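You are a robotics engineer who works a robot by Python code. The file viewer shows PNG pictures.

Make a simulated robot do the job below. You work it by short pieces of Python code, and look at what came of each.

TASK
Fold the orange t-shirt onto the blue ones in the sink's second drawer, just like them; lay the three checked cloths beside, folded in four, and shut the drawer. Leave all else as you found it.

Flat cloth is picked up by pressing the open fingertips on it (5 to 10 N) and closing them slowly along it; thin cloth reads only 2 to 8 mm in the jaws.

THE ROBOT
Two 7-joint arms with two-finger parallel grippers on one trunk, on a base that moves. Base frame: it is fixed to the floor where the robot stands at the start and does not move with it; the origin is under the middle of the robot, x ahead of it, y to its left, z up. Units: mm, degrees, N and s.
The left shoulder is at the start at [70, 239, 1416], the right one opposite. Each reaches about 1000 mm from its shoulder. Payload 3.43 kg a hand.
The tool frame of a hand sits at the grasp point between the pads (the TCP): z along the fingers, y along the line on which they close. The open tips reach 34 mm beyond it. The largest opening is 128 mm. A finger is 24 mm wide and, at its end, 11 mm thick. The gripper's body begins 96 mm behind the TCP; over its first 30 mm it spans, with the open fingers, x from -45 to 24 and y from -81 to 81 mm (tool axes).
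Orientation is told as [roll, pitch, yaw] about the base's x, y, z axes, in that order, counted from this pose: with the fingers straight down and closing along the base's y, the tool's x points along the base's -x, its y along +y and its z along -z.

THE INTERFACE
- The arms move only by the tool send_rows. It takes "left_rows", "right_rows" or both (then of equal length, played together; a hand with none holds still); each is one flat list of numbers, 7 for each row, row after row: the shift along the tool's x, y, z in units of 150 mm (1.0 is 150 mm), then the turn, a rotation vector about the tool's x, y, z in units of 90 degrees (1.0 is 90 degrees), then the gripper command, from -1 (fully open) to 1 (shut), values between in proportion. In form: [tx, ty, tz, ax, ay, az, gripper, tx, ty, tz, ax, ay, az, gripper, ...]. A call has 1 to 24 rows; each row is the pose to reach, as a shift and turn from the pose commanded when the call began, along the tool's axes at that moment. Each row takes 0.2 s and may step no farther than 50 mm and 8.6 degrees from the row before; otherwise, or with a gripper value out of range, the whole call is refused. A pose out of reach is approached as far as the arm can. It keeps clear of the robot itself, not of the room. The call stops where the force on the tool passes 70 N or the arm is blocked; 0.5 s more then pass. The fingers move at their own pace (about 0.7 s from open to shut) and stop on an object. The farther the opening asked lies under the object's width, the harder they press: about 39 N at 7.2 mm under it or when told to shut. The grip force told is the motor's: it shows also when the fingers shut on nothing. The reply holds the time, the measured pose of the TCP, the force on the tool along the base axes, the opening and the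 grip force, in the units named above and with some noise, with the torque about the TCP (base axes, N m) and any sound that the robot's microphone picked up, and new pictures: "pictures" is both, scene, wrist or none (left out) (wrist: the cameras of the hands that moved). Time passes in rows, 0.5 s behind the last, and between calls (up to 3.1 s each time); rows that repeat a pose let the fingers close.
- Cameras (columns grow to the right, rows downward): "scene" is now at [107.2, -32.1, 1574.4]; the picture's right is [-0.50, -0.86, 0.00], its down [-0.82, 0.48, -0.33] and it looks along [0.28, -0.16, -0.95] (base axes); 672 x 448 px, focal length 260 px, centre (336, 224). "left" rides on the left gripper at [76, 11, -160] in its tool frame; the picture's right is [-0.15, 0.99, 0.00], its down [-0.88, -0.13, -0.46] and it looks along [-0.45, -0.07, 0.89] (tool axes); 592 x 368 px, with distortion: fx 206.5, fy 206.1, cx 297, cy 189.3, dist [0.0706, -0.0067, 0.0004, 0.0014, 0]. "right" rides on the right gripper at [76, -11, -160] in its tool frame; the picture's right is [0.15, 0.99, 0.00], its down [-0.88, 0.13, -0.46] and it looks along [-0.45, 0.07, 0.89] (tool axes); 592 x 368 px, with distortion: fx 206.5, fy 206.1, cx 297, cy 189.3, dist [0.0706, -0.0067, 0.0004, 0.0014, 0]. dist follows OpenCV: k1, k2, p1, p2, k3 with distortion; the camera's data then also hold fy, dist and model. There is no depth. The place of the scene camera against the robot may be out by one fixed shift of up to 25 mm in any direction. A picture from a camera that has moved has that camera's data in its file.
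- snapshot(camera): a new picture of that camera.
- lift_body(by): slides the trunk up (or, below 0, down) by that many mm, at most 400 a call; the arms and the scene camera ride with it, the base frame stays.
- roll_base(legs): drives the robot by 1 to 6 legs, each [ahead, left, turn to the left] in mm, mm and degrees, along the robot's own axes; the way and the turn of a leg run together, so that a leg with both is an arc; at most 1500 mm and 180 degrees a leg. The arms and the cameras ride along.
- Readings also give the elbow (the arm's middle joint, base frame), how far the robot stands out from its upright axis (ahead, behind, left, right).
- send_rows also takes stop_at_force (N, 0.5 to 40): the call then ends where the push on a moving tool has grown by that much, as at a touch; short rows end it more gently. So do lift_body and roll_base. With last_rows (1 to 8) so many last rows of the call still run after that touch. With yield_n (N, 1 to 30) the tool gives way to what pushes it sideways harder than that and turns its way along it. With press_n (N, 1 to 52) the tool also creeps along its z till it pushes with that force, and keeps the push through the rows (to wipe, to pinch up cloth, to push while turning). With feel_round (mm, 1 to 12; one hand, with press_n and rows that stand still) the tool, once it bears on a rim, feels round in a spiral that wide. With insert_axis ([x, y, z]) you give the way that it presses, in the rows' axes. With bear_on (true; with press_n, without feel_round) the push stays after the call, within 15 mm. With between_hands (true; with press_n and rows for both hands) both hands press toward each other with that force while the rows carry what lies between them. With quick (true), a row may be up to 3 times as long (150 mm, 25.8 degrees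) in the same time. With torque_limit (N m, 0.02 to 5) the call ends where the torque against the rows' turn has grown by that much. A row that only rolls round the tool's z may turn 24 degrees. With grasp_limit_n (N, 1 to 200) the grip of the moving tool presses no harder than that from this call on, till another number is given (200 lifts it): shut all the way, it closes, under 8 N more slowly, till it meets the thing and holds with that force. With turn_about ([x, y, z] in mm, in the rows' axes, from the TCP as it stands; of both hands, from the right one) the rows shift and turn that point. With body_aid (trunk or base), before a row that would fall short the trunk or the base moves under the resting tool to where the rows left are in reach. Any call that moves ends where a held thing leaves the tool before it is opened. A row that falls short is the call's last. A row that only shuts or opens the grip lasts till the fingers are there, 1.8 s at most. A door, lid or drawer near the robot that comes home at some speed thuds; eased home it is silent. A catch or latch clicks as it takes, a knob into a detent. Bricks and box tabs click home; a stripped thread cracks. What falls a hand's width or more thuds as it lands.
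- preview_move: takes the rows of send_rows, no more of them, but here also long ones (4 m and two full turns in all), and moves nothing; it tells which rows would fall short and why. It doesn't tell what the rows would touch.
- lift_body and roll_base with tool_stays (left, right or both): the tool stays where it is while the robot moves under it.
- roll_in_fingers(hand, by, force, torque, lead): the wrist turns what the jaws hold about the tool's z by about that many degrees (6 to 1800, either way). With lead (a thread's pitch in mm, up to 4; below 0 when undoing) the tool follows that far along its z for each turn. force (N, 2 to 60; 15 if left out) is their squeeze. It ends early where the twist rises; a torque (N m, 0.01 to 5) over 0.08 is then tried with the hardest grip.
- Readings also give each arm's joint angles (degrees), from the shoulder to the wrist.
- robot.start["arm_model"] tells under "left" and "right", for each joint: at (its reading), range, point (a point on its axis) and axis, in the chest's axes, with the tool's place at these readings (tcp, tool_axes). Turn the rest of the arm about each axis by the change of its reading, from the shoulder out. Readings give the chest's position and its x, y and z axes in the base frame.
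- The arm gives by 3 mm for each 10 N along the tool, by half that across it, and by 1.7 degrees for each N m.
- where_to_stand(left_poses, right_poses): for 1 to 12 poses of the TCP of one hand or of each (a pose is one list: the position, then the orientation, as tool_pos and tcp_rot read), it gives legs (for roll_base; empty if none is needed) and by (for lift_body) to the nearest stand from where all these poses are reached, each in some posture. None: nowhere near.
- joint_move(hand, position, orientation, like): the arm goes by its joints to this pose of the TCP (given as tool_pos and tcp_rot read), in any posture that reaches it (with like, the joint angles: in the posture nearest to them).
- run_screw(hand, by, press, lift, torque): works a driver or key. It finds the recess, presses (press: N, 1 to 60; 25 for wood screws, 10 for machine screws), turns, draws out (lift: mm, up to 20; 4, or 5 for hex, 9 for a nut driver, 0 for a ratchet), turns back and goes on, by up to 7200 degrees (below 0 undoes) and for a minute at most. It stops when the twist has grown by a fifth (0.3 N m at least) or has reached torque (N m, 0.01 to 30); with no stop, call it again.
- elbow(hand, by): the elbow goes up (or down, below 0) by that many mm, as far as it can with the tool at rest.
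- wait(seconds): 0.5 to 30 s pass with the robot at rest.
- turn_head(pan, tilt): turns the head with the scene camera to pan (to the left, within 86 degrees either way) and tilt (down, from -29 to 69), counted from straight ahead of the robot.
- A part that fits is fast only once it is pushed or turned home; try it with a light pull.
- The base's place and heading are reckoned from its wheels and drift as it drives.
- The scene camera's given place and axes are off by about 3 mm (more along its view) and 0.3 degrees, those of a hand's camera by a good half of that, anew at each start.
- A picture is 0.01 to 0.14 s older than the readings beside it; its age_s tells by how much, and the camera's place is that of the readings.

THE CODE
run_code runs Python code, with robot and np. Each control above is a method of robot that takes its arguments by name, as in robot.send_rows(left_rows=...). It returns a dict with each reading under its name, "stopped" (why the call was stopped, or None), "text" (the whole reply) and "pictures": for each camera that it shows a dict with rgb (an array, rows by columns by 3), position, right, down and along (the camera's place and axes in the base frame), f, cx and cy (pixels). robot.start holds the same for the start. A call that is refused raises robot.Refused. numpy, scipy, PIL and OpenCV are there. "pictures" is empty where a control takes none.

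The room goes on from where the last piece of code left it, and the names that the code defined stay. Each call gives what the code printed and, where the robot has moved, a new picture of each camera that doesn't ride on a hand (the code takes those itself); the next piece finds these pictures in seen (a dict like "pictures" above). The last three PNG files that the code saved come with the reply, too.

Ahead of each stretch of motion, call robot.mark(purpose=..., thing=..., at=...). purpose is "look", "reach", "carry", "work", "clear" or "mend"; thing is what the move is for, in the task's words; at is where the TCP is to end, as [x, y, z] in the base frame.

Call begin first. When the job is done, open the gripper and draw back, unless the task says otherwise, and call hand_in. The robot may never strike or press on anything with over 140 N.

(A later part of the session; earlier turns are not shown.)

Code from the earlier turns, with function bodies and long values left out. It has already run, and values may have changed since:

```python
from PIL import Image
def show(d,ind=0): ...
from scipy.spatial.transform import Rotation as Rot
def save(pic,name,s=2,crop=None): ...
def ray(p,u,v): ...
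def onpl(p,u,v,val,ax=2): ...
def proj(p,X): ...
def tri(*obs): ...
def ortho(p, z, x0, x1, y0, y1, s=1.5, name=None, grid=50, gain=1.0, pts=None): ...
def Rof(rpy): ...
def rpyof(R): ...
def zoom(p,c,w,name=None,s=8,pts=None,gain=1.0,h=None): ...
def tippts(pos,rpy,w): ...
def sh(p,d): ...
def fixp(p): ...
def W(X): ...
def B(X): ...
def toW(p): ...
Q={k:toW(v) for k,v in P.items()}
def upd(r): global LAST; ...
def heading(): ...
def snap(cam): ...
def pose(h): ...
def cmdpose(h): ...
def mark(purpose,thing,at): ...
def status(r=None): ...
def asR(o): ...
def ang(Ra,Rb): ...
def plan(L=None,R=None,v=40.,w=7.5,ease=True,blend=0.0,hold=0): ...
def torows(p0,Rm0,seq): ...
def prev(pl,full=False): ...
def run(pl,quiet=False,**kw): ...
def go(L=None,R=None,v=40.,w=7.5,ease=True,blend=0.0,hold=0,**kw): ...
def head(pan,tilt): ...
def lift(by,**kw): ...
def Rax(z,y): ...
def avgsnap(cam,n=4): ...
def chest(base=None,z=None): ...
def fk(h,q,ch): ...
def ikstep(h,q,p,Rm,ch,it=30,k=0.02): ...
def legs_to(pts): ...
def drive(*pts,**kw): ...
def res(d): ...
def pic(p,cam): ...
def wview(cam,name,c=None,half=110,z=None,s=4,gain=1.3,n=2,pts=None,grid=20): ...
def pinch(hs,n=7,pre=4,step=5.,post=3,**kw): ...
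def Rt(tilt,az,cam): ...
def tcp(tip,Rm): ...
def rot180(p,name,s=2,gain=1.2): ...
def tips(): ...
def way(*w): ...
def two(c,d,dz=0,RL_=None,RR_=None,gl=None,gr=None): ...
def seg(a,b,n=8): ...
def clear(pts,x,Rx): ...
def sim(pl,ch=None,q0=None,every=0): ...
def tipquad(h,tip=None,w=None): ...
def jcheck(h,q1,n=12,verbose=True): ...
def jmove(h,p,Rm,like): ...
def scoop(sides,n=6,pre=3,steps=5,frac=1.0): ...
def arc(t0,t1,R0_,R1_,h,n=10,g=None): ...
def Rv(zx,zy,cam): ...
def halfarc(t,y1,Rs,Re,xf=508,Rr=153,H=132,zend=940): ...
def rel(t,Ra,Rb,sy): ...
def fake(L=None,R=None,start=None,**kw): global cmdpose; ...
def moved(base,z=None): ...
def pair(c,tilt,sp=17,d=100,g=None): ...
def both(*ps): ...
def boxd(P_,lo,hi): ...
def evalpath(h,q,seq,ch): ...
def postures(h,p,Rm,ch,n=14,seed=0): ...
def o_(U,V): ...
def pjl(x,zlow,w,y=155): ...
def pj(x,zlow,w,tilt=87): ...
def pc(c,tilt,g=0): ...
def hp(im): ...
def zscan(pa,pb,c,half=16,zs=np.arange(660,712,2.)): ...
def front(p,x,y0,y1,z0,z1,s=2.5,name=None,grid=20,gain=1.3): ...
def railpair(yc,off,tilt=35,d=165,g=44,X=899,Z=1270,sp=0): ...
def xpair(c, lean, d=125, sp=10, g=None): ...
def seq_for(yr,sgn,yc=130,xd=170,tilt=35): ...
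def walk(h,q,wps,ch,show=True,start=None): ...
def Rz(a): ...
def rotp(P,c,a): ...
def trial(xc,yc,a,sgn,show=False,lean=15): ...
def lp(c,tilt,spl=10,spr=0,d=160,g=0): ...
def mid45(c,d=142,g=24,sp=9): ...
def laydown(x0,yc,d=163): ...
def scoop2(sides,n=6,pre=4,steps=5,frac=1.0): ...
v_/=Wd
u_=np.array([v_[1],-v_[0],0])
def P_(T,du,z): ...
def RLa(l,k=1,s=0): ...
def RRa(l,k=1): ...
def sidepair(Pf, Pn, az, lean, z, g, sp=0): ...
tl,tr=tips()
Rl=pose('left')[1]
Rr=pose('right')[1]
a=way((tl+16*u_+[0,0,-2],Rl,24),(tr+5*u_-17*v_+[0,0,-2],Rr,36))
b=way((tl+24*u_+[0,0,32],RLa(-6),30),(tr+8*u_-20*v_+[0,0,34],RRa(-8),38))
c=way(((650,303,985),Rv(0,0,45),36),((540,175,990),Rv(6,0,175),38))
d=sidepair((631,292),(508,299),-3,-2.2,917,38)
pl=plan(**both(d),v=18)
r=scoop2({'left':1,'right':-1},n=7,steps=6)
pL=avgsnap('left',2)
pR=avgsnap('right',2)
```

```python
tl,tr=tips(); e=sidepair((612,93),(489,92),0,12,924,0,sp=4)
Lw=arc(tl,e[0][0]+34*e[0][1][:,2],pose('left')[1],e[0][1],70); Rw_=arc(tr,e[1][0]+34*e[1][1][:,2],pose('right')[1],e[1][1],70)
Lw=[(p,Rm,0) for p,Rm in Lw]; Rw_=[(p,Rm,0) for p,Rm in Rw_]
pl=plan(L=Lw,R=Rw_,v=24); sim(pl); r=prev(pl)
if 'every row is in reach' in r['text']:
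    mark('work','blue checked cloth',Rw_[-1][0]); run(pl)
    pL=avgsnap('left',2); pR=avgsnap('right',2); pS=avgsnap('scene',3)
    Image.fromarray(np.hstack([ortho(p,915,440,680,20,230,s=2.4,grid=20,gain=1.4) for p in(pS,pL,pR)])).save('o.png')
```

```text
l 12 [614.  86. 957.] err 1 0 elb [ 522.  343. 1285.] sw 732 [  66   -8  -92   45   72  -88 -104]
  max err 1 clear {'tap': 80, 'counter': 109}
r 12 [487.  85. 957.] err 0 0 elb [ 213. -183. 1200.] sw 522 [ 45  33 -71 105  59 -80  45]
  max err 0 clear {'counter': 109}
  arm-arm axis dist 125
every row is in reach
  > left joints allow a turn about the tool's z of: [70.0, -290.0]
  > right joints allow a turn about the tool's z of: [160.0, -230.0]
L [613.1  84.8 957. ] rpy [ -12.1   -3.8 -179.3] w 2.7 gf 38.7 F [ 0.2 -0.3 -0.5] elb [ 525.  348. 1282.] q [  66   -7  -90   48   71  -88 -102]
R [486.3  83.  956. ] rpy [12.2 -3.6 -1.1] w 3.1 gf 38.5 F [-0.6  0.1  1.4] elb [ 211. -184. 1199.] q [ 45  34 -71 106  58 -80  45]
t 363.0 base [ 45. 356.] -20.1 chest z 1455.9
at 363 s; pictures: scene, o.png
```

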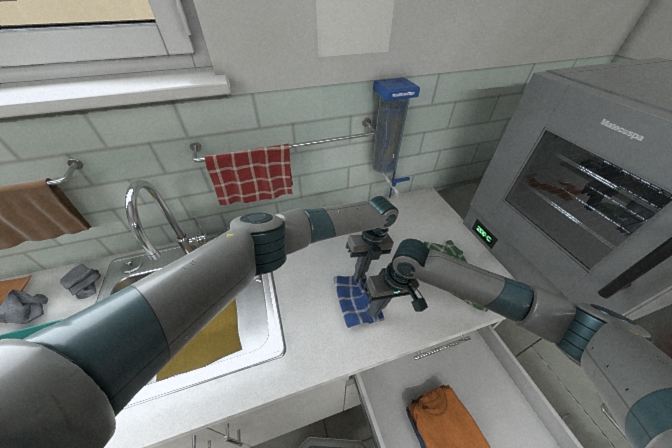

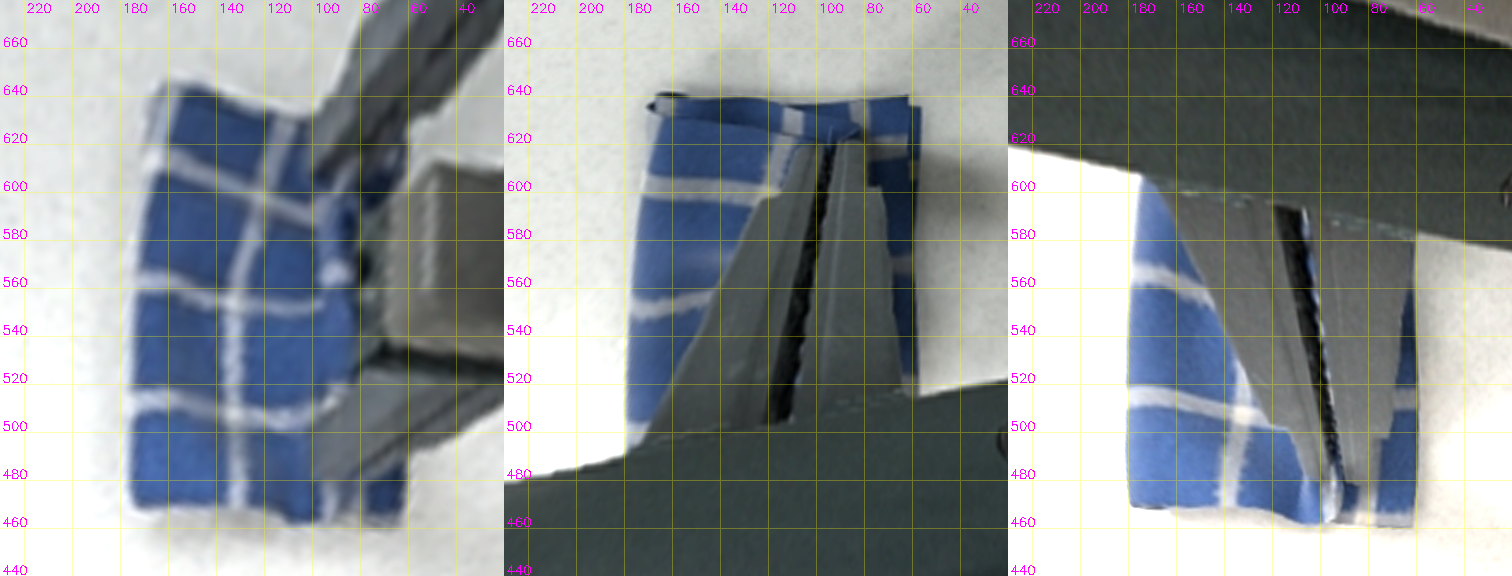

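```python
a=sidepair((612,82),(489,81),0,11,923,16,sp=4); b=sidepair((612,55),(489,54),0,3,923,16,sp=4); c=sidepair((612,52),(489,48),0,0,958,24,sp=4)
RP=Rv(5,0,270)
d=way(((640,170,1020),Rv(8,-6,30),36),((480,70,985),Rv(4,0,222),38))
e=way(((650,330,1110),pair((0,0,0),30,10)[0][1],44),((483,119,962),RP,42))
pl=plan(**both(a,b,c,d,e),v=[5,12,22,36,40],blend=0.6); sim(pl); r=prev(pl)
if 'every row is in reach' in r['text']:
    mark('clear','blue checked cloth',e[1][0]); run(pl)
    pR=avgsnap('right',3); pS=avgsnap('scene',4); pL=avgsnap('left',2)
    Image.fromarray(np.hstack([ortho(p,916,430,680,20,230,s=2.4,grid=20,gain=1.4,pts=tipquad('right')) for p in(pS,pL,pR)])).save('o.png'); save(pR,'r',2.5,crop=(100,20,450,260))
```

```text
l 19 [ 633.  336. 1139.] err 0 0 elb [ 555.  708. 1284.] sw 388 [ 57  43 -71 131  38 -96   4]
  max err 0 clear {'tap': 82, 'counter': 108}
r 19 [480. 119. 996.] err 0 0 elb [ 296. -175. 1269.] sw 486 [ 62  28 -92 112  57 -84 -24]
  max err 0 clear {'ovenhandle': 98, 'counter': 108}
  arm-arm axis dist 142
every row is in reach
  > left joints allow a turn about the tool's z of: [220.0, -200.0]
  > right joints allow a turn about the tool's z of: [230.0, -170.0]
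L [ 634.   336.9 1138.9] rpy [ 30.4  -8.7 -95.3] w 42.8 gf 0.0 F [ 0.3 -0.4  0.8] elb [ 556.  711. 1288.] q [ 58  43 -72 131  38 -96   5]
R [480.2 119.  996. ] rpy [-5.2  0.  90.2] w 43.2 gf 0.2 F [0.2 0.3 0. ] elb [ 295. -176. 1271.] q [ 62  28 -92 113  56 -84 -23]
t 368.5 base [ 45. 356.] -20.1 chest z 1455.0
at 369 s; pictures: scene, o.png, r.png
```

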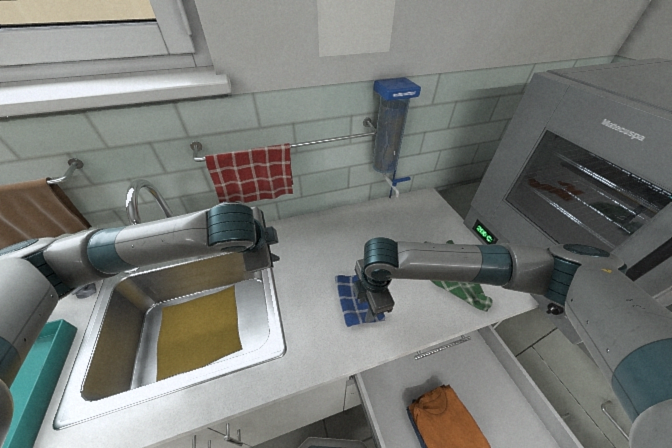

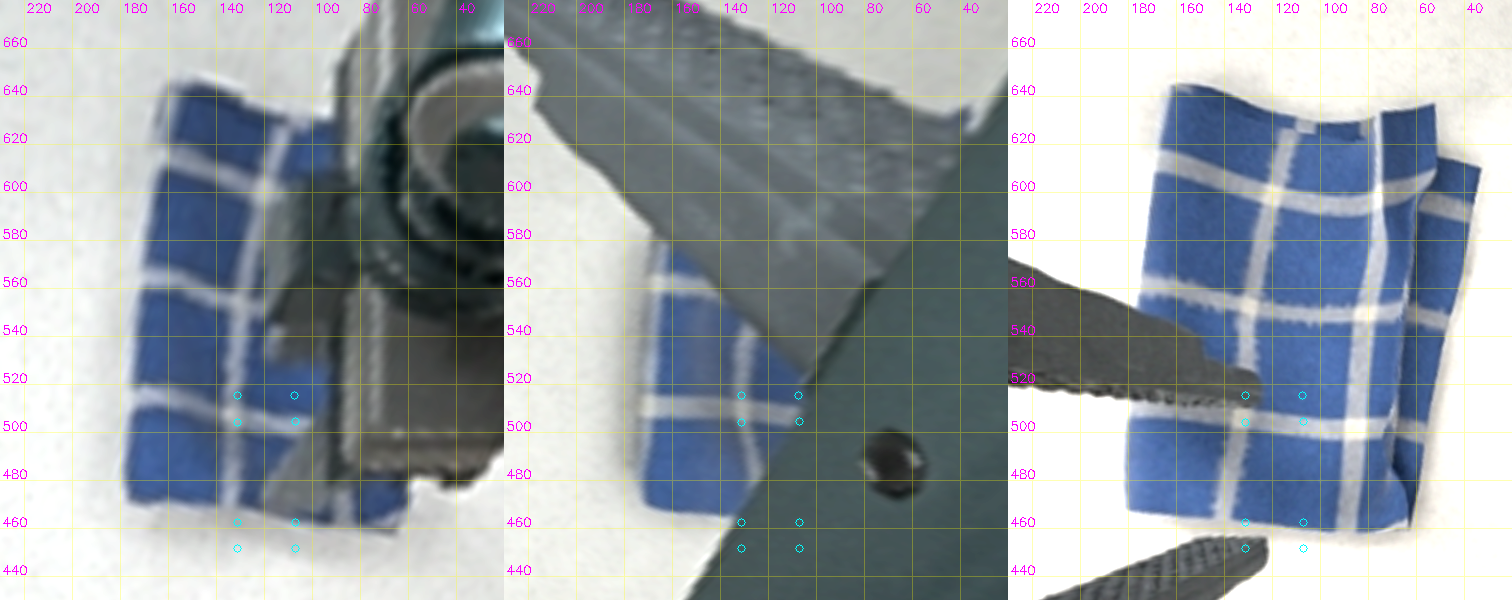

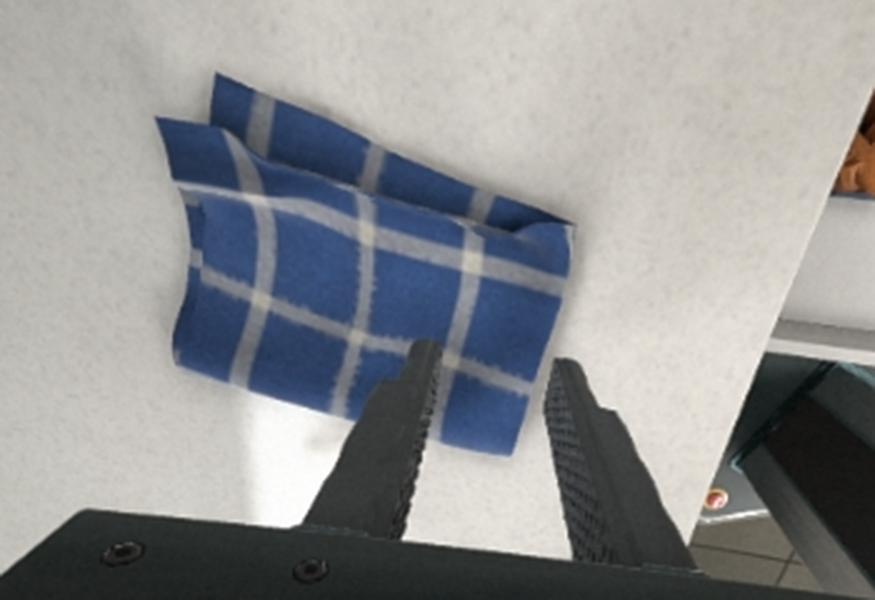

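```python
RP=Rz(-4)@Rv(4.6,0,270)
mark('reach','blue checked cloth',[475,122,948])
go(R=way(((478,122,921),RP,44)),v=18,quiet=True)
pR2=avgsnap('right',2); print(pose('right')[1][:,1].round(2))
r=scoop2({'right':-1},n=7,steps=6)
pR=avgsnap('right',2)
Image.fromarray(np.hstack([zoom(pR2,(250,150),200,None,s=3.6,gain=1.3),zoom(pR,(250,150),200,None,s=3.6,gain=1.3)])).save('o.png')
```

```text
[-0.99  0.07 -0.08]
touch {'right': (array([478. , 121.9, 912.7]), np.float64(5.0))}
  > right joints allow a turn about the tool's z of: [260.0, -170.0]
L [ 633.9  336.6 1139. ] rpy [ 30.4  -8.7 -95.3] w 42.8 gf 0.1 F [ 0.5 -0.8  0.5] elb [ 556.  710. 1288.] q [ 58  43 -72 131  38 -96   5]
R [496.6 120.8 948.2] rpy [-4.4 -0.2 86.1] w 3.4 gf 38.8 F [-1.   0.1  5.3] elb [ 294. -158. 1246.] q [ 59  26 -92 105  54 -80 -24]
t 373.8 base [ 45. 356.] -20.1 chest z 1455.0
at 374 s; pictures: scene, o.png
```

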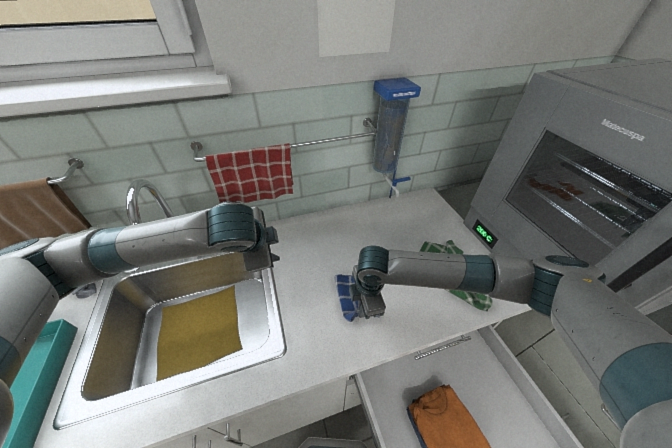

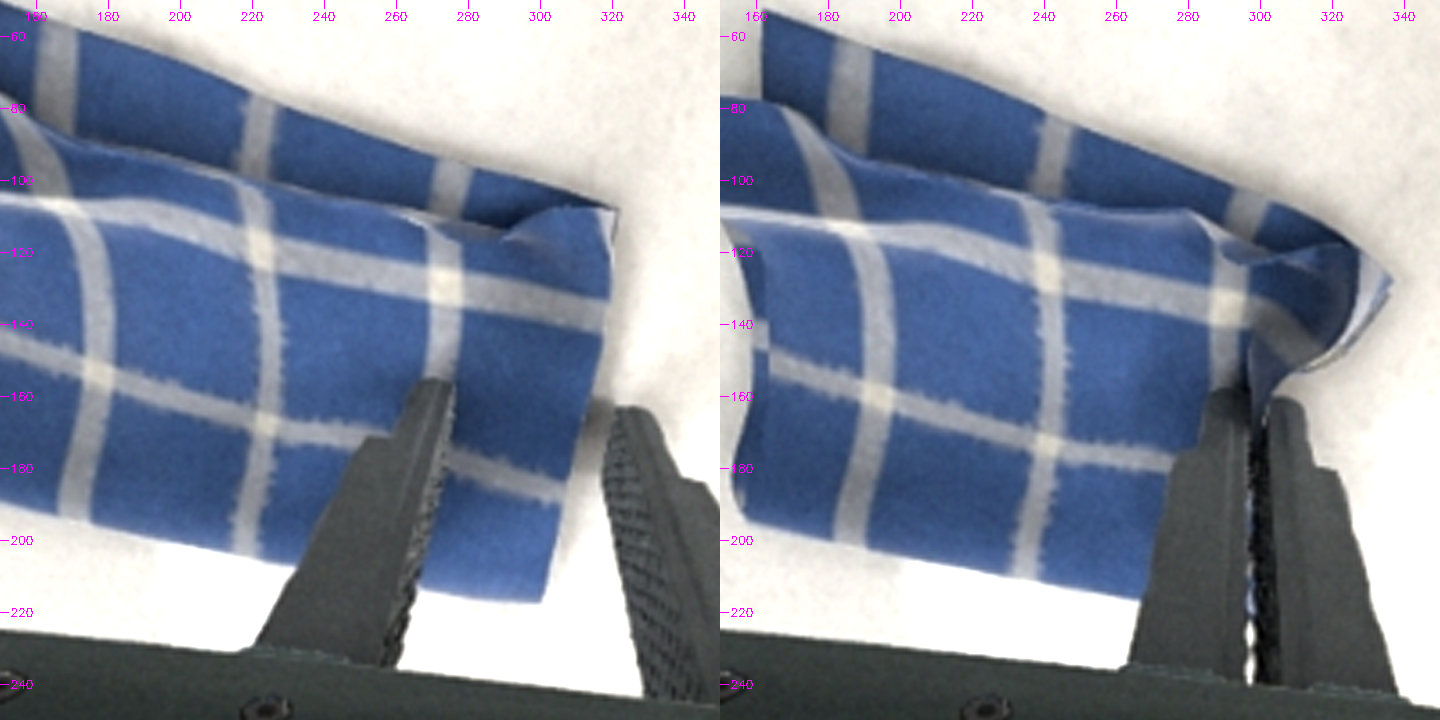

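```python
pS=avgsnap('scene',5); ortho(pS,610,-60,440,-420,120,s=1.5,grid=50,gain=1.3,name='o')
car=way(((515,120,985),Rz(-3)@Rv(8,0,270),0),((525,110,1066),Rv(18,0,270),0),((400,-10,1075),Rv(18,-8,270),0),((275,-140,1040),Rv(14,-10,270),0),((235,-215,900),Rv(14,-2,270),0),((255,-230,800),Rv(15,0,270),0))
pl=plan(R=car,v=38,blend=1.2); sim(pl,every=3); r=prev(pl)
```

```text
r 0 [500. 121. 965.] err 0 0 elb [ 298. -160. 1254.] sw 517 [ 60  26 -92 106  55 -81 -23]
r 3 [ 510.  111. 1070.] err 0 0 elb [ 299. -191. 1304.] sw 449 [ 67  30 -88 119  54 -86 -20]
r 6 [ 452.   52. 1103.] err 0 0 elb [ 244. -242. 1330.] sw 375 [ 68  41 -89 133  51 -89 -18]
r 9 [ 372.  -24. 1101.] err 4 1 elb [ 148. -291. 1350.] sw 323 [ 67  55 -92 142  47 -89 -22]
r 12 [ 297. -103. 1081.] err 18 2 elb [  24. -316. 1384.] sw 323 [ 64  73 -95 142  43 -79 -32]
r 15 [ 251. -166. 1017.] err 0 0 elb [ -48. -312. 1404.] sw 364 [  57   83 -100  135   39  -60  -42]
r 18 [ 232. -213.  921.] err 0 0 elb [ -44. -310. 1386.] sw 461 [  51   80 -104  117   39  -39  -48]
r 21 [ 246. -230.  833.] err 0 0 elb [   0. -304. 1334.] sw 542 [  46   71 -106  101   37  -27  -47]
  max err 20 clear {'ovenhandle': 61, 'knob': 102, 'oven': 79, 'counter': 54}
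right hand would fall short: row 12, 13 (row 12: joint 4 at its end (1 is at the shoulder); short by 37.0 mm and 1.0 degrees; another posture of the arm reaches the last pose; with body_aid the robot looks for a place from which the rows are in reach)
at 374 s; pictures: scene, o.png
```

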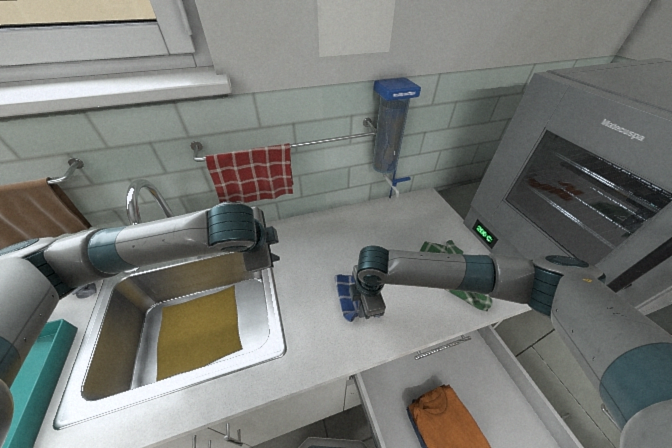

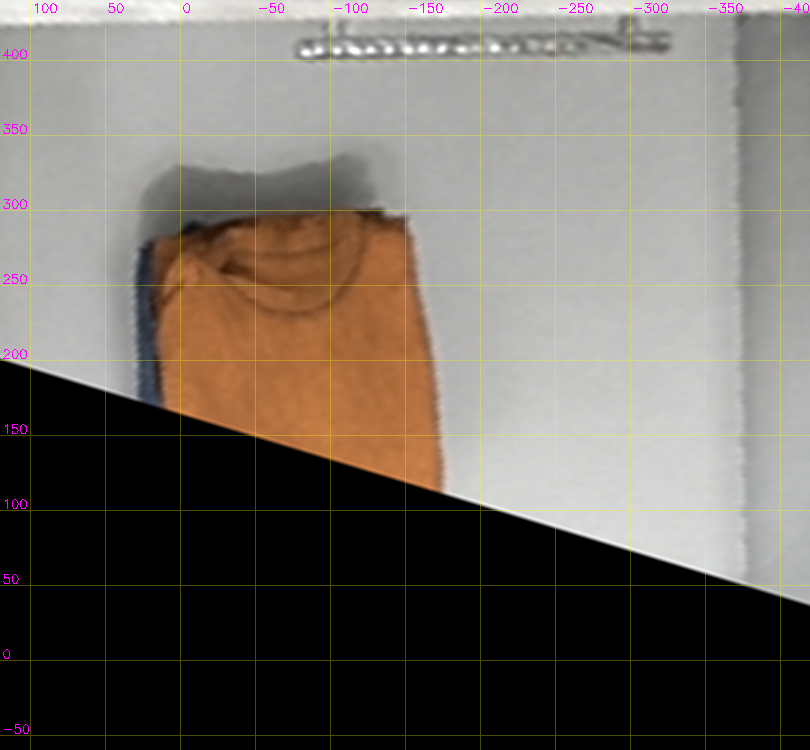

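```python
def carry_path(t0,az=0,yd=-243,zend=800):
    return way((t0+[20,0,70],Rz(az*.7)@Rv(7,0,270),0),(t0+[26,-12,148],Rv(8,0,270),0),((425,-15,1064),Rv(0,2,270),0),((300,-130,1052),Rv(-2,2,270),0),((250,-195,960),Rv(7,0,270),0),((250,yd,860),Rv(13,0,270),0),((255,yd,zend),Rv(15,0,270),0))
car=carry_path(tips()[1],-4)
pl=plan(R=car,v=38,blend=1.2); sim(pl,every=3); r=prev(pl)
```

```text
r 0 [501. 121. 965.] err 0 0 elb [ 299. -159. 1254.] sw 519 [ 60  26 -92 106  55 -81 -24]
r 3 [ 516.  110. 1069.] err 0 0 elb [ 313. -181. 1311.] sw 480 [ 68  28 -87 113  62 -87 -24]
r 6 [ 467.   39. 1097.] err 0 0 elb [ 254. -239. 1338.] sw 447 [ 70  40 -85 120  70 -88 -31]
r 9 [ 395.  -44. 1095.] err 0 0 elb [ 158. -290. 1358.] sw 420 [ 69  54 -85 125  75 -86 -40]
r 12 [ 316. -118. 1083.] err 0 0 elb [  50. -316. 1384.] sw 400 [ 66  70 -86 128  74 -81 -50]
r 15 [ 261. -179. 1017.] err 0 0 elb [ -33. -314. 1398.] sw 412 [ 56  80 -90 126  62 -62 -58]
r 18 [ 244. -228.  922.] err 0 0 elb [ -41. -310. 1379.] sw 482 [ 47  80 -96 113  51 -41 -60]
r 21 [ 246. -243.  833.] err 0 0 elb [ -13. -301. 1329.] sw 551 [ 40  72 -97  99  43 -27 -55]
  max err 0 clear {'ovenhandle': 57, 'knob': 95, 'oven': 70, 'counter': 54}
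every row is in reach
at 374 s; pictures: scene
```

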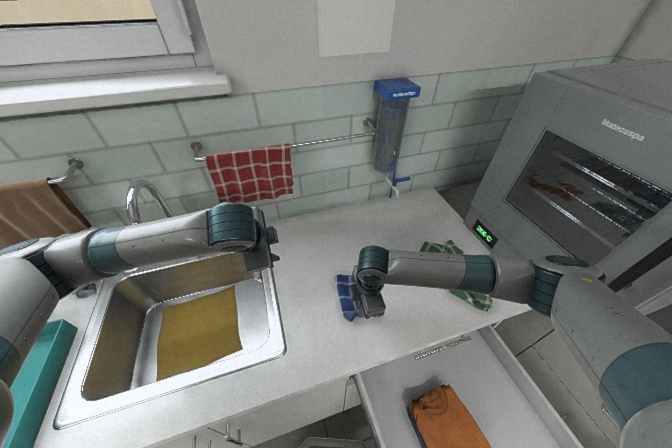

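```python
mark('carry','blue checked cloth',car[-1][0])
go(R=car[:2],v=32,blend=1.0)
pR=avgsnap('right',3); pS=avgsnap('scene',3); pL=avgsnap('left',3)
uv=proj(pL,tips()[1]-[0,0,70]); print(uv)
Image.fromarray(np.hstack([zoom(pR,(300,150),150,None,s=4,gain=1.3),zoom(pS,proj(pS,tips()[1]-[0,0,70]),100,None,s=6,gain=1.4)])).save('o.png')
```

```text
> right joints allow a turn about the tool's z of: [210.0, -160.0]
L [ 634.3  336.6 1138.8] rpy [ 30.4  -8.7 -95.3] w 42.8 gf 0.1 F [ 0.7 -0.7  0.9] elb [ 556.  711. 1288.] q [ 58  43 -72 131  38 -96   5]
R [ 520.2  109.2 1096. ] rpy [-7.7  0.5 90. ] w 3.1 gf 38.7 F [ 0.3  0.9 -0.8] elb [ 318. -183. 1324.] q [ 70  28 -85 115  65 -90 -24]
t 376.2 base [ 45. 356.] -20.1 chest z 1455.0
[222.2829022  273.69264666]
at 377 s; pictures: scene, o.png
```

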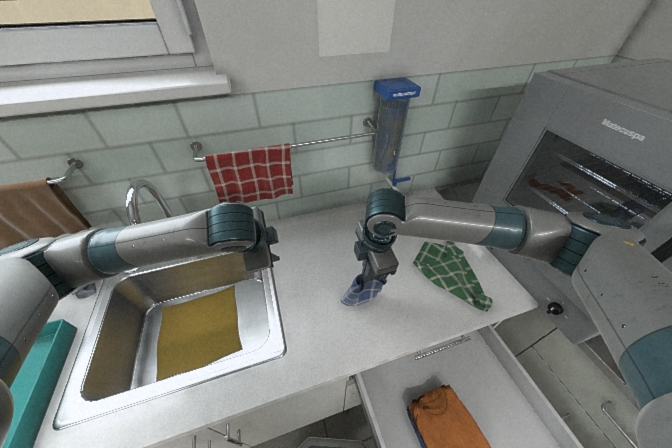

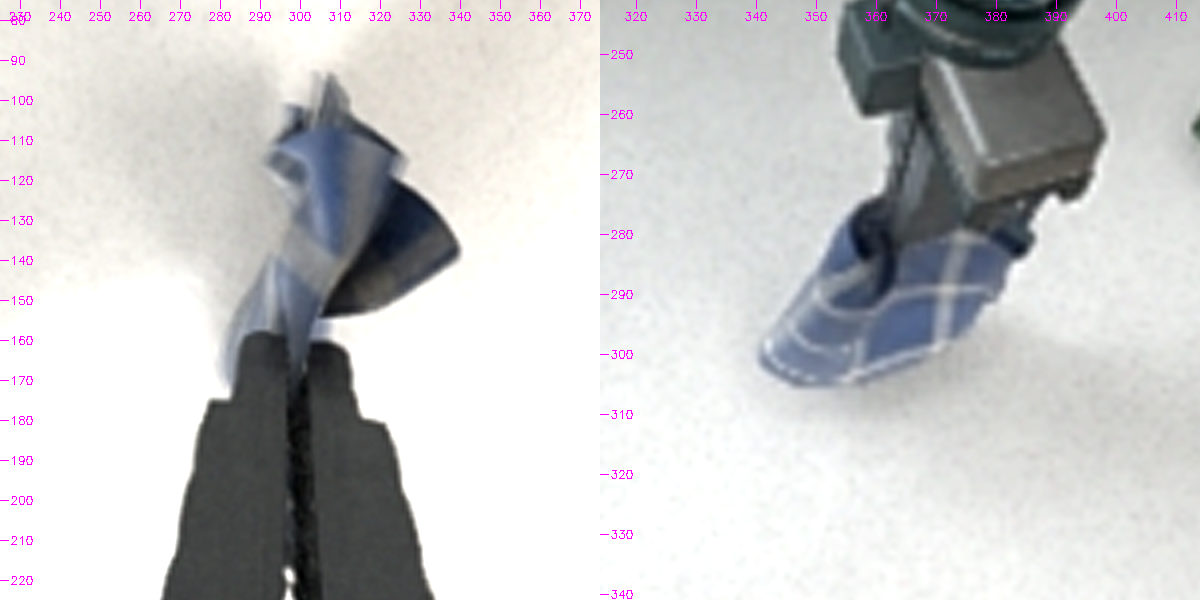

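```python
pR=avgsnap('right',6); pS=avgsnap('scene',10); t=tips()[1]
zoom(pR,(305,150),120,'r',s=8,gain=1.7); zoom(pS,(364,286),56,'s',s=16,gain=1.6,pts=[t,t+[0,60,0],t+[0,-60,0],t+[0,60,-140],t+[0,-60,-140]]); save(pL,'l',2)
```

```text
at 377 s; pictures: r.png, s.png, l.png
```

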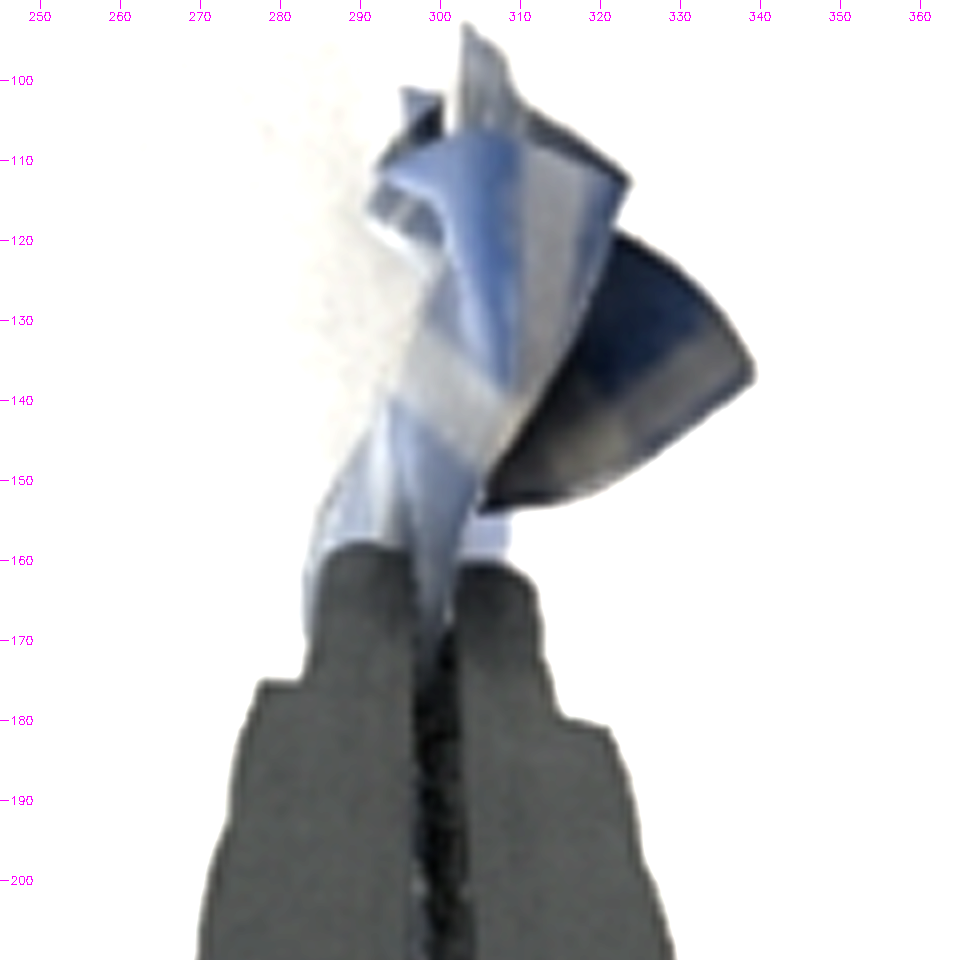

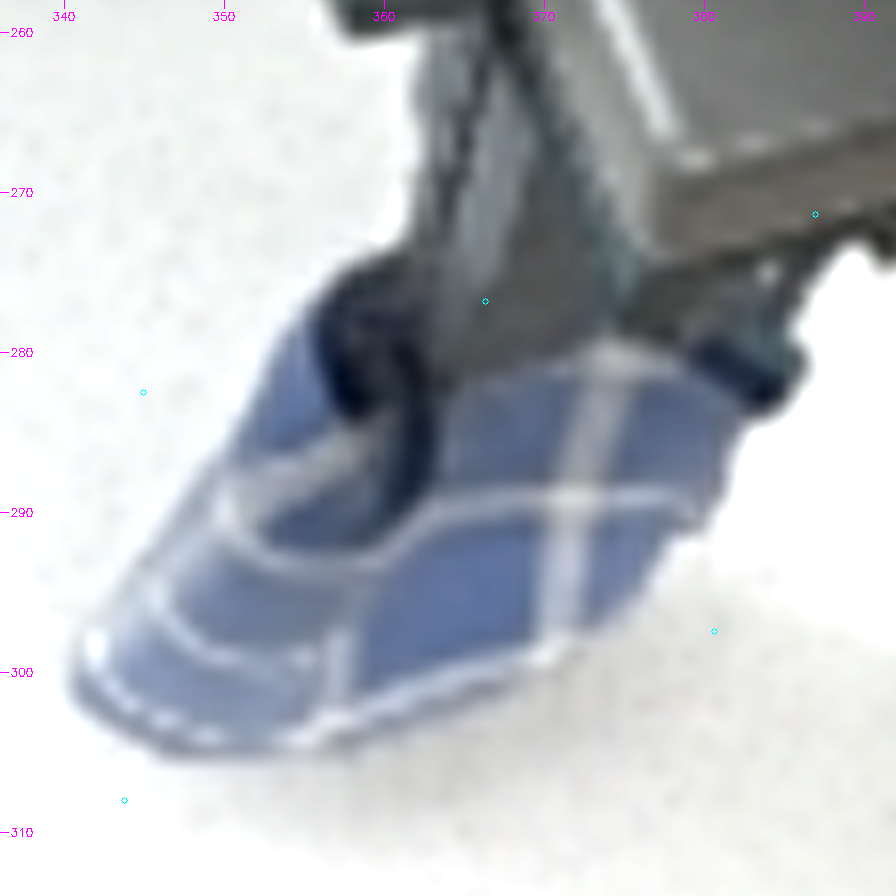

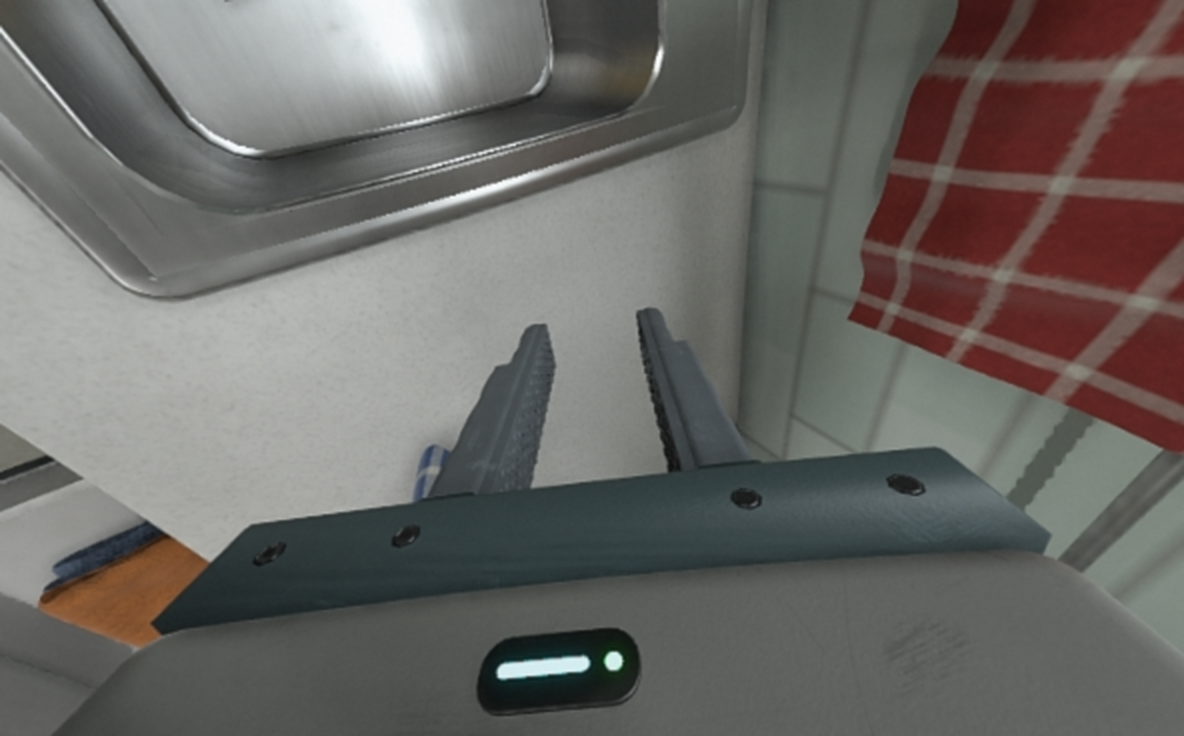

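```python
pl=plan(R=car[2:],v=38,blend=1.2); r=prev(pl)
if 'every row is in reach' in r['text']:
    run(pl)
    pR=avgsnap('right',3); pS=avgsnap('scene',6); t=tips()[1]
    zoom(pS,proj(pS,t-[0,0,70]),90,'s',s=9,gain=1.7,pts=[t,t+[0,60,-140],t+[0,-60,-140]]); save(pR,'r',2)
    ortho(pR,610,60,400,-400,-60,s=2.4,grid=50,gain=1.3,name='o')
```

```text
every row is in reach
  > right joints allow a turn about the tool's z of: [360.0, -160.0]
L [ 633.6  335.1 1139.1] rpy [ 30.4  -8.6 -95.3] w 42.8 gf 0.0 F [ 0.2 -0.1  1. ] elb [ 555.  711. 1289.] q [ 58  43 -72 131  38 -96   5]
R [ 247.  -242.5  829.1] rpy [-15.1  -0.3  89.8] w 3.1 gf 39.2 F [0.1 0.6 0.1] elb [ -15. -301. 1326.] q [ 38  72 -96  99  43 -27 -55]
t 381.7 base [ 45. 356.] -20.1 chest z 1456.3
at 382 s; pictures: scene, s.png, r.png, o.png
```

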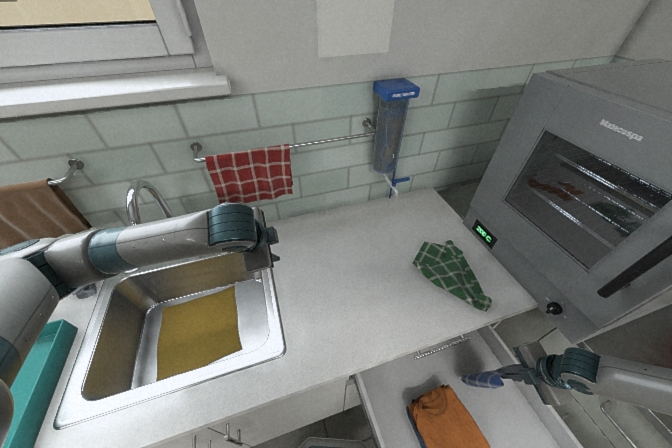

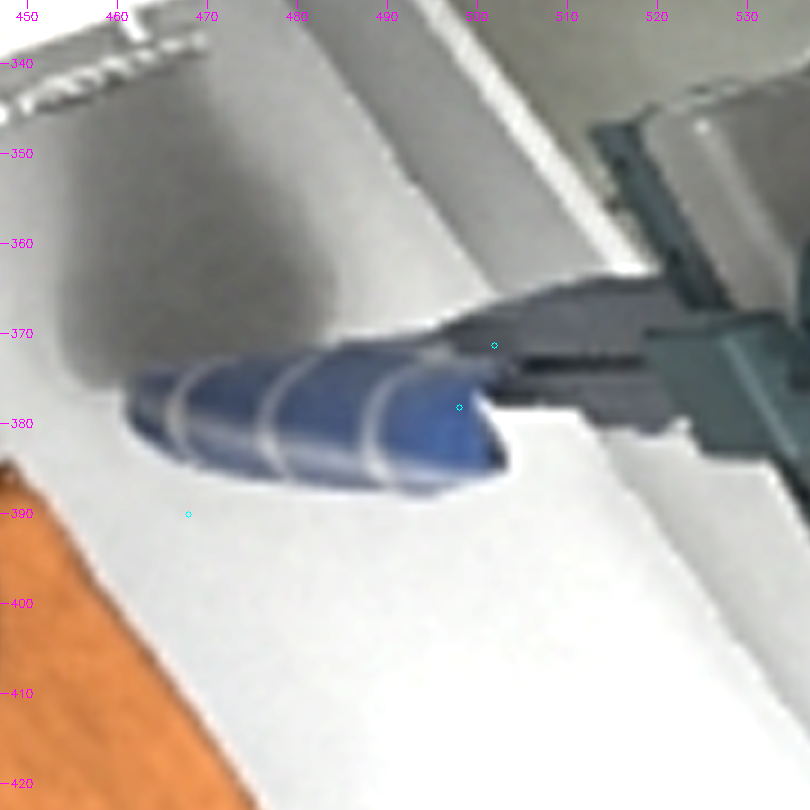

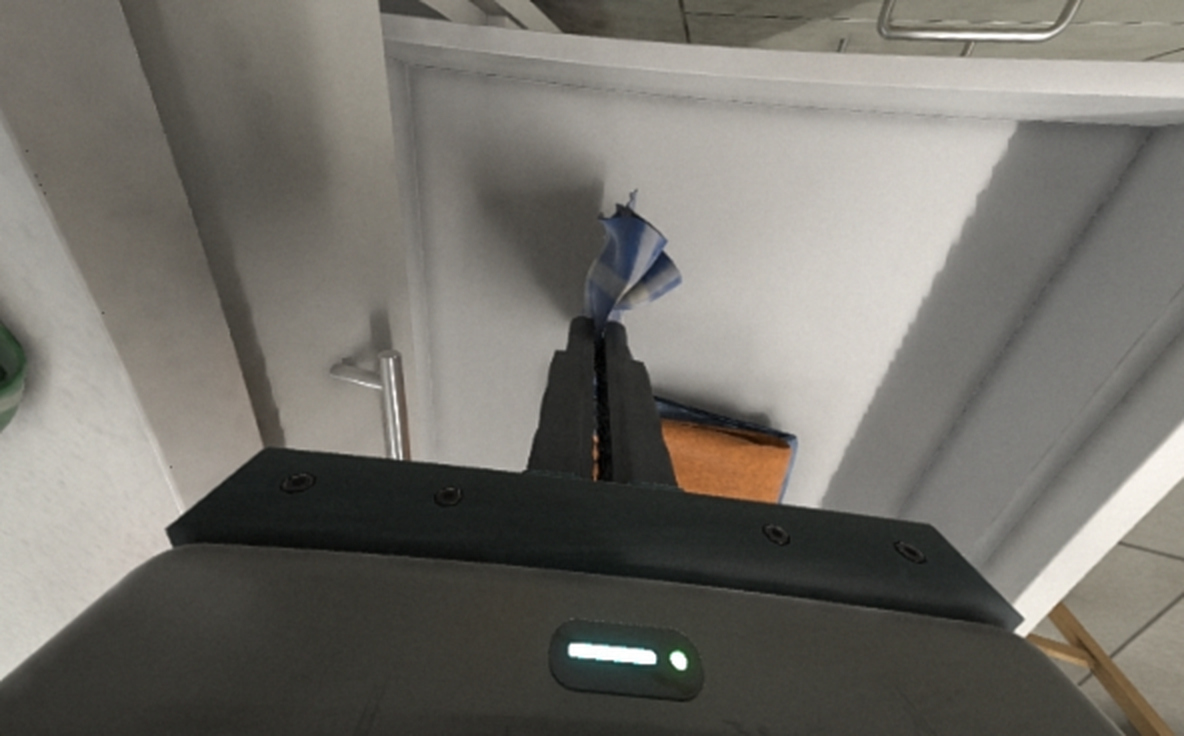

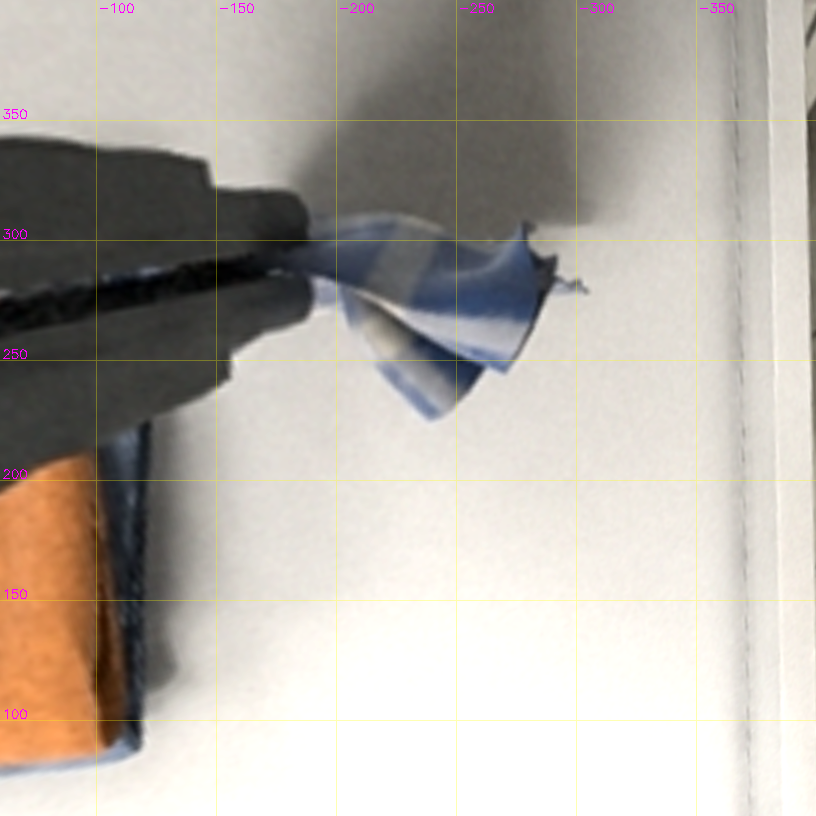

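```python
pR0=pR
lay=way(((254,-239,757),Rv(16,0,270),0),((200,-236,697),Rv(21,0,270),0),((145,-235,650),Rv(26,0,270),0),((112,-235,636),Rv(27,0,270),0))
pl=plan(R=lay,v=24,blend=1.2); sim(pl); r=prev(pl)
if 'every row is in reach' in r['text']:
    mark('carry','blue checked cloth',lay[-1][0]); run(pl)
    pR=avgsnap('right',3); pS=avgsnap('scene',6)
    Image.fromarray(np.hstack([ortho(p,615,-40,320,-390,-100,s=1.8,grid=50,gain=1.3) for p in(pS,pR,pR0)])).save('o.png'); save(pR,'r',2)
```

```text
r 10 [  97. -235.  666.] err 0 0 elb [-130. -192. 1190.] sw 674 [-15  54 -48  68  -4   4 -37]
  max err 0 clear {'knob': 92, 'oven': 71, 'counter': 47}
every row is in reach
  > right joints allow a turn about the tool's z of: [280.0, -190.0]
L [ 633.6  335.1 1139.1] rpy [ 30.4  -8.6 -95.3] w 42.8 gf 0.1 F [ 0.1 -0.1  1.1] elb [ 556.  710. 1289.] q [ 58  43 -72 131  38 -95   5]
R [  96.8 -234.1  666.2] rpy [-27.3   0.1  90.1] w 3.1 gf 38.9 F [1.3 0.4 0.7] elb [-133. -190. 1190.] q [-15  54 -46  68  -4   4 -38]
t 384.7 base [ 45. 356.] -20.1 chest z 1456.4
at 385 s; pictures: scene, o.png, r.png
```

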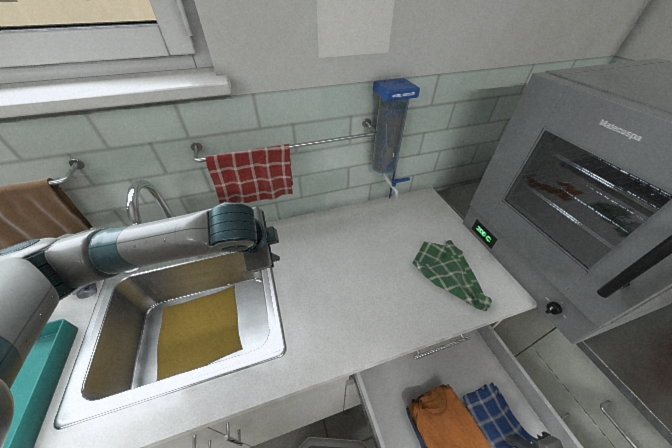

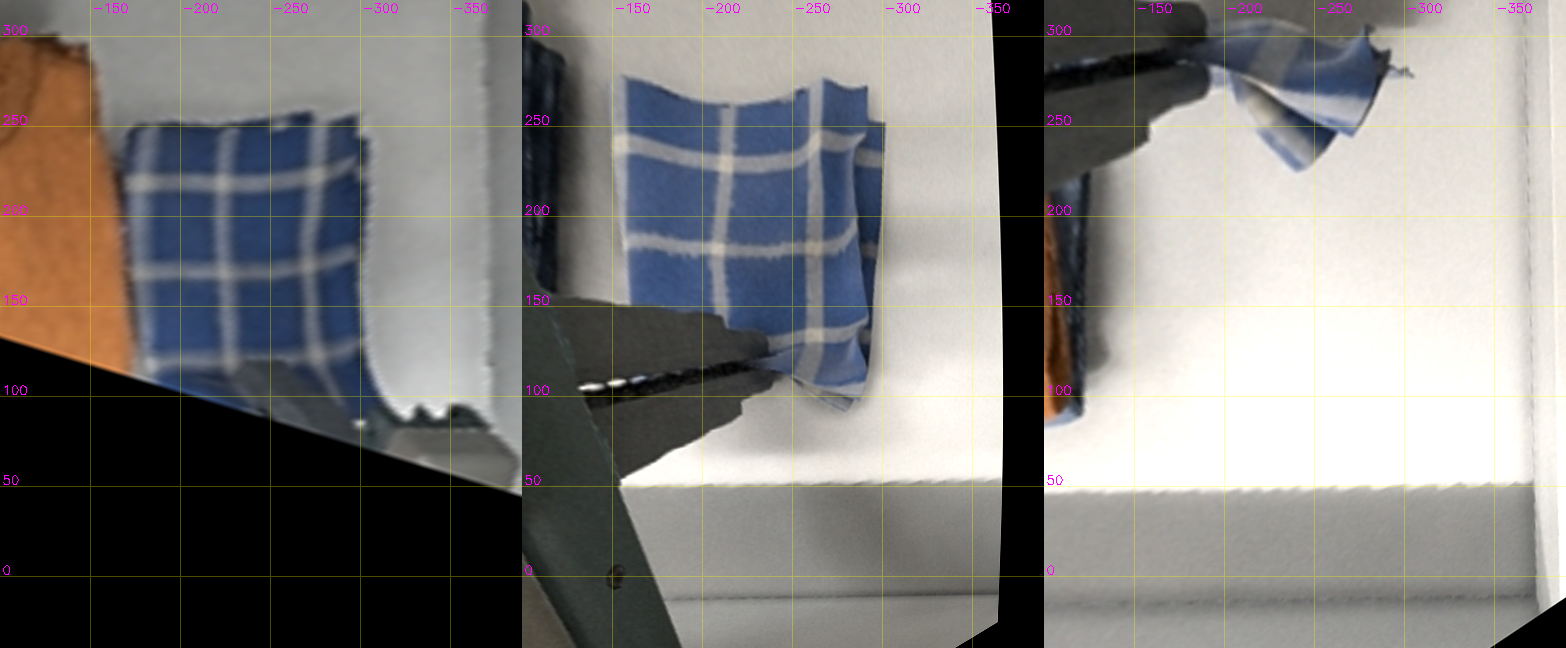

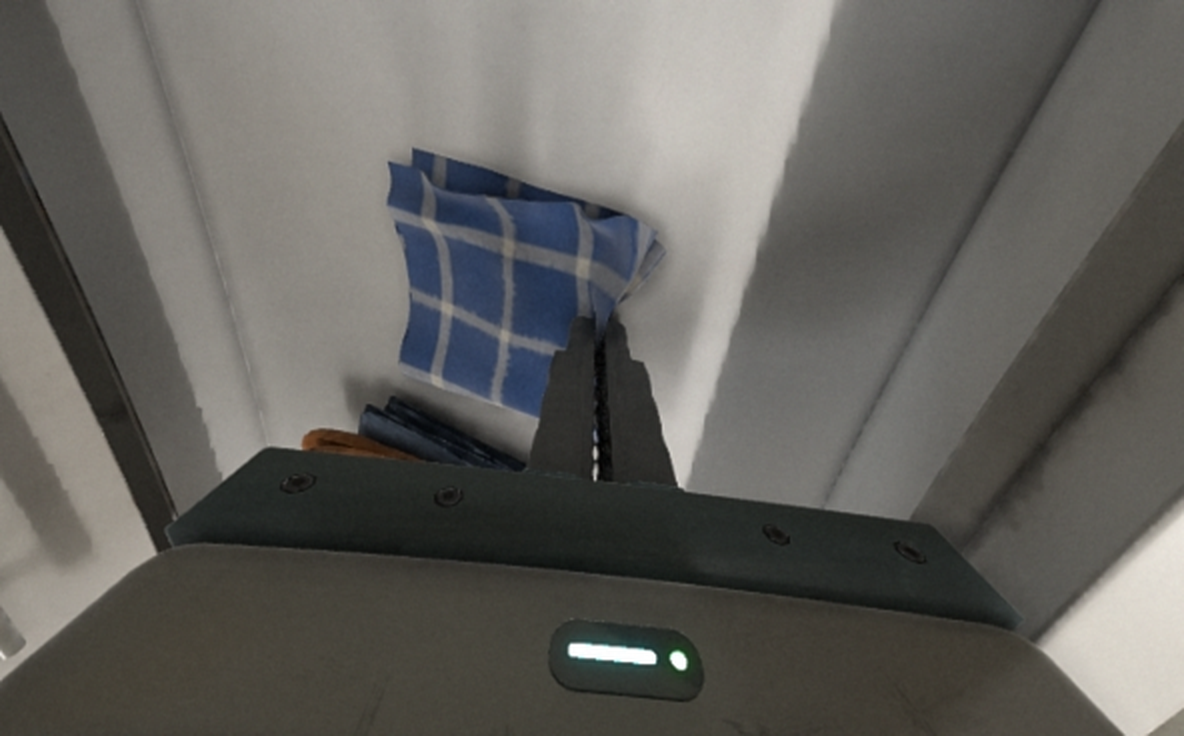

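```python
rel=way(((106,-235,634),Rv(24,0,270),10),((92,-235,636),Rv(15,0,270),32),((84,-235,675),Rv(12,0,270),40),((130,-232,770),Rv(10,0,270),44))
pl=plan(R=rel,v=[5,8,24,36],blend=0.6); r=prev(pl); mark('clear','blue checked cloth',rel[-1][0]); run(pl)
pR=avgsnap('right',3); pS=avgsnap('scene',6); Q['Rblue']=pR
Image.fromarray(np.hstack([ortho(p,630,30,320,-350,-110,s=2.6,grid=20,gain=1.3) for p in(pS,pR)])).save('o.png'); save(pR,'r',2)
```

```text
every row is in reach
  > right joints allow a turn about the tool's z of: [360.0, -170.0]
L [ 633.5  334.9 1139.1] rpy [ 30.4  -8.6 -95.3] w 42.8 gf 0.1 F [ 0.7 -0.8  1.9] elb [ 556.  710. 1289.] q [ 58  43 -72 131  38 -96   5]
R [ 124.7 -232.8  803.8] rpy [-9.8 -0.1 90.2] w 42.2 gf 0.1 F [0.  0.6 0.1] elb [ -57. -298. 1339.] q [ 29  76 -98 101  28 -23 -44]
t 386.8 base [ 45. 356.] -20.1 chest z 1456.3
at 387 s; pictures: scene, o.png, r.png
```

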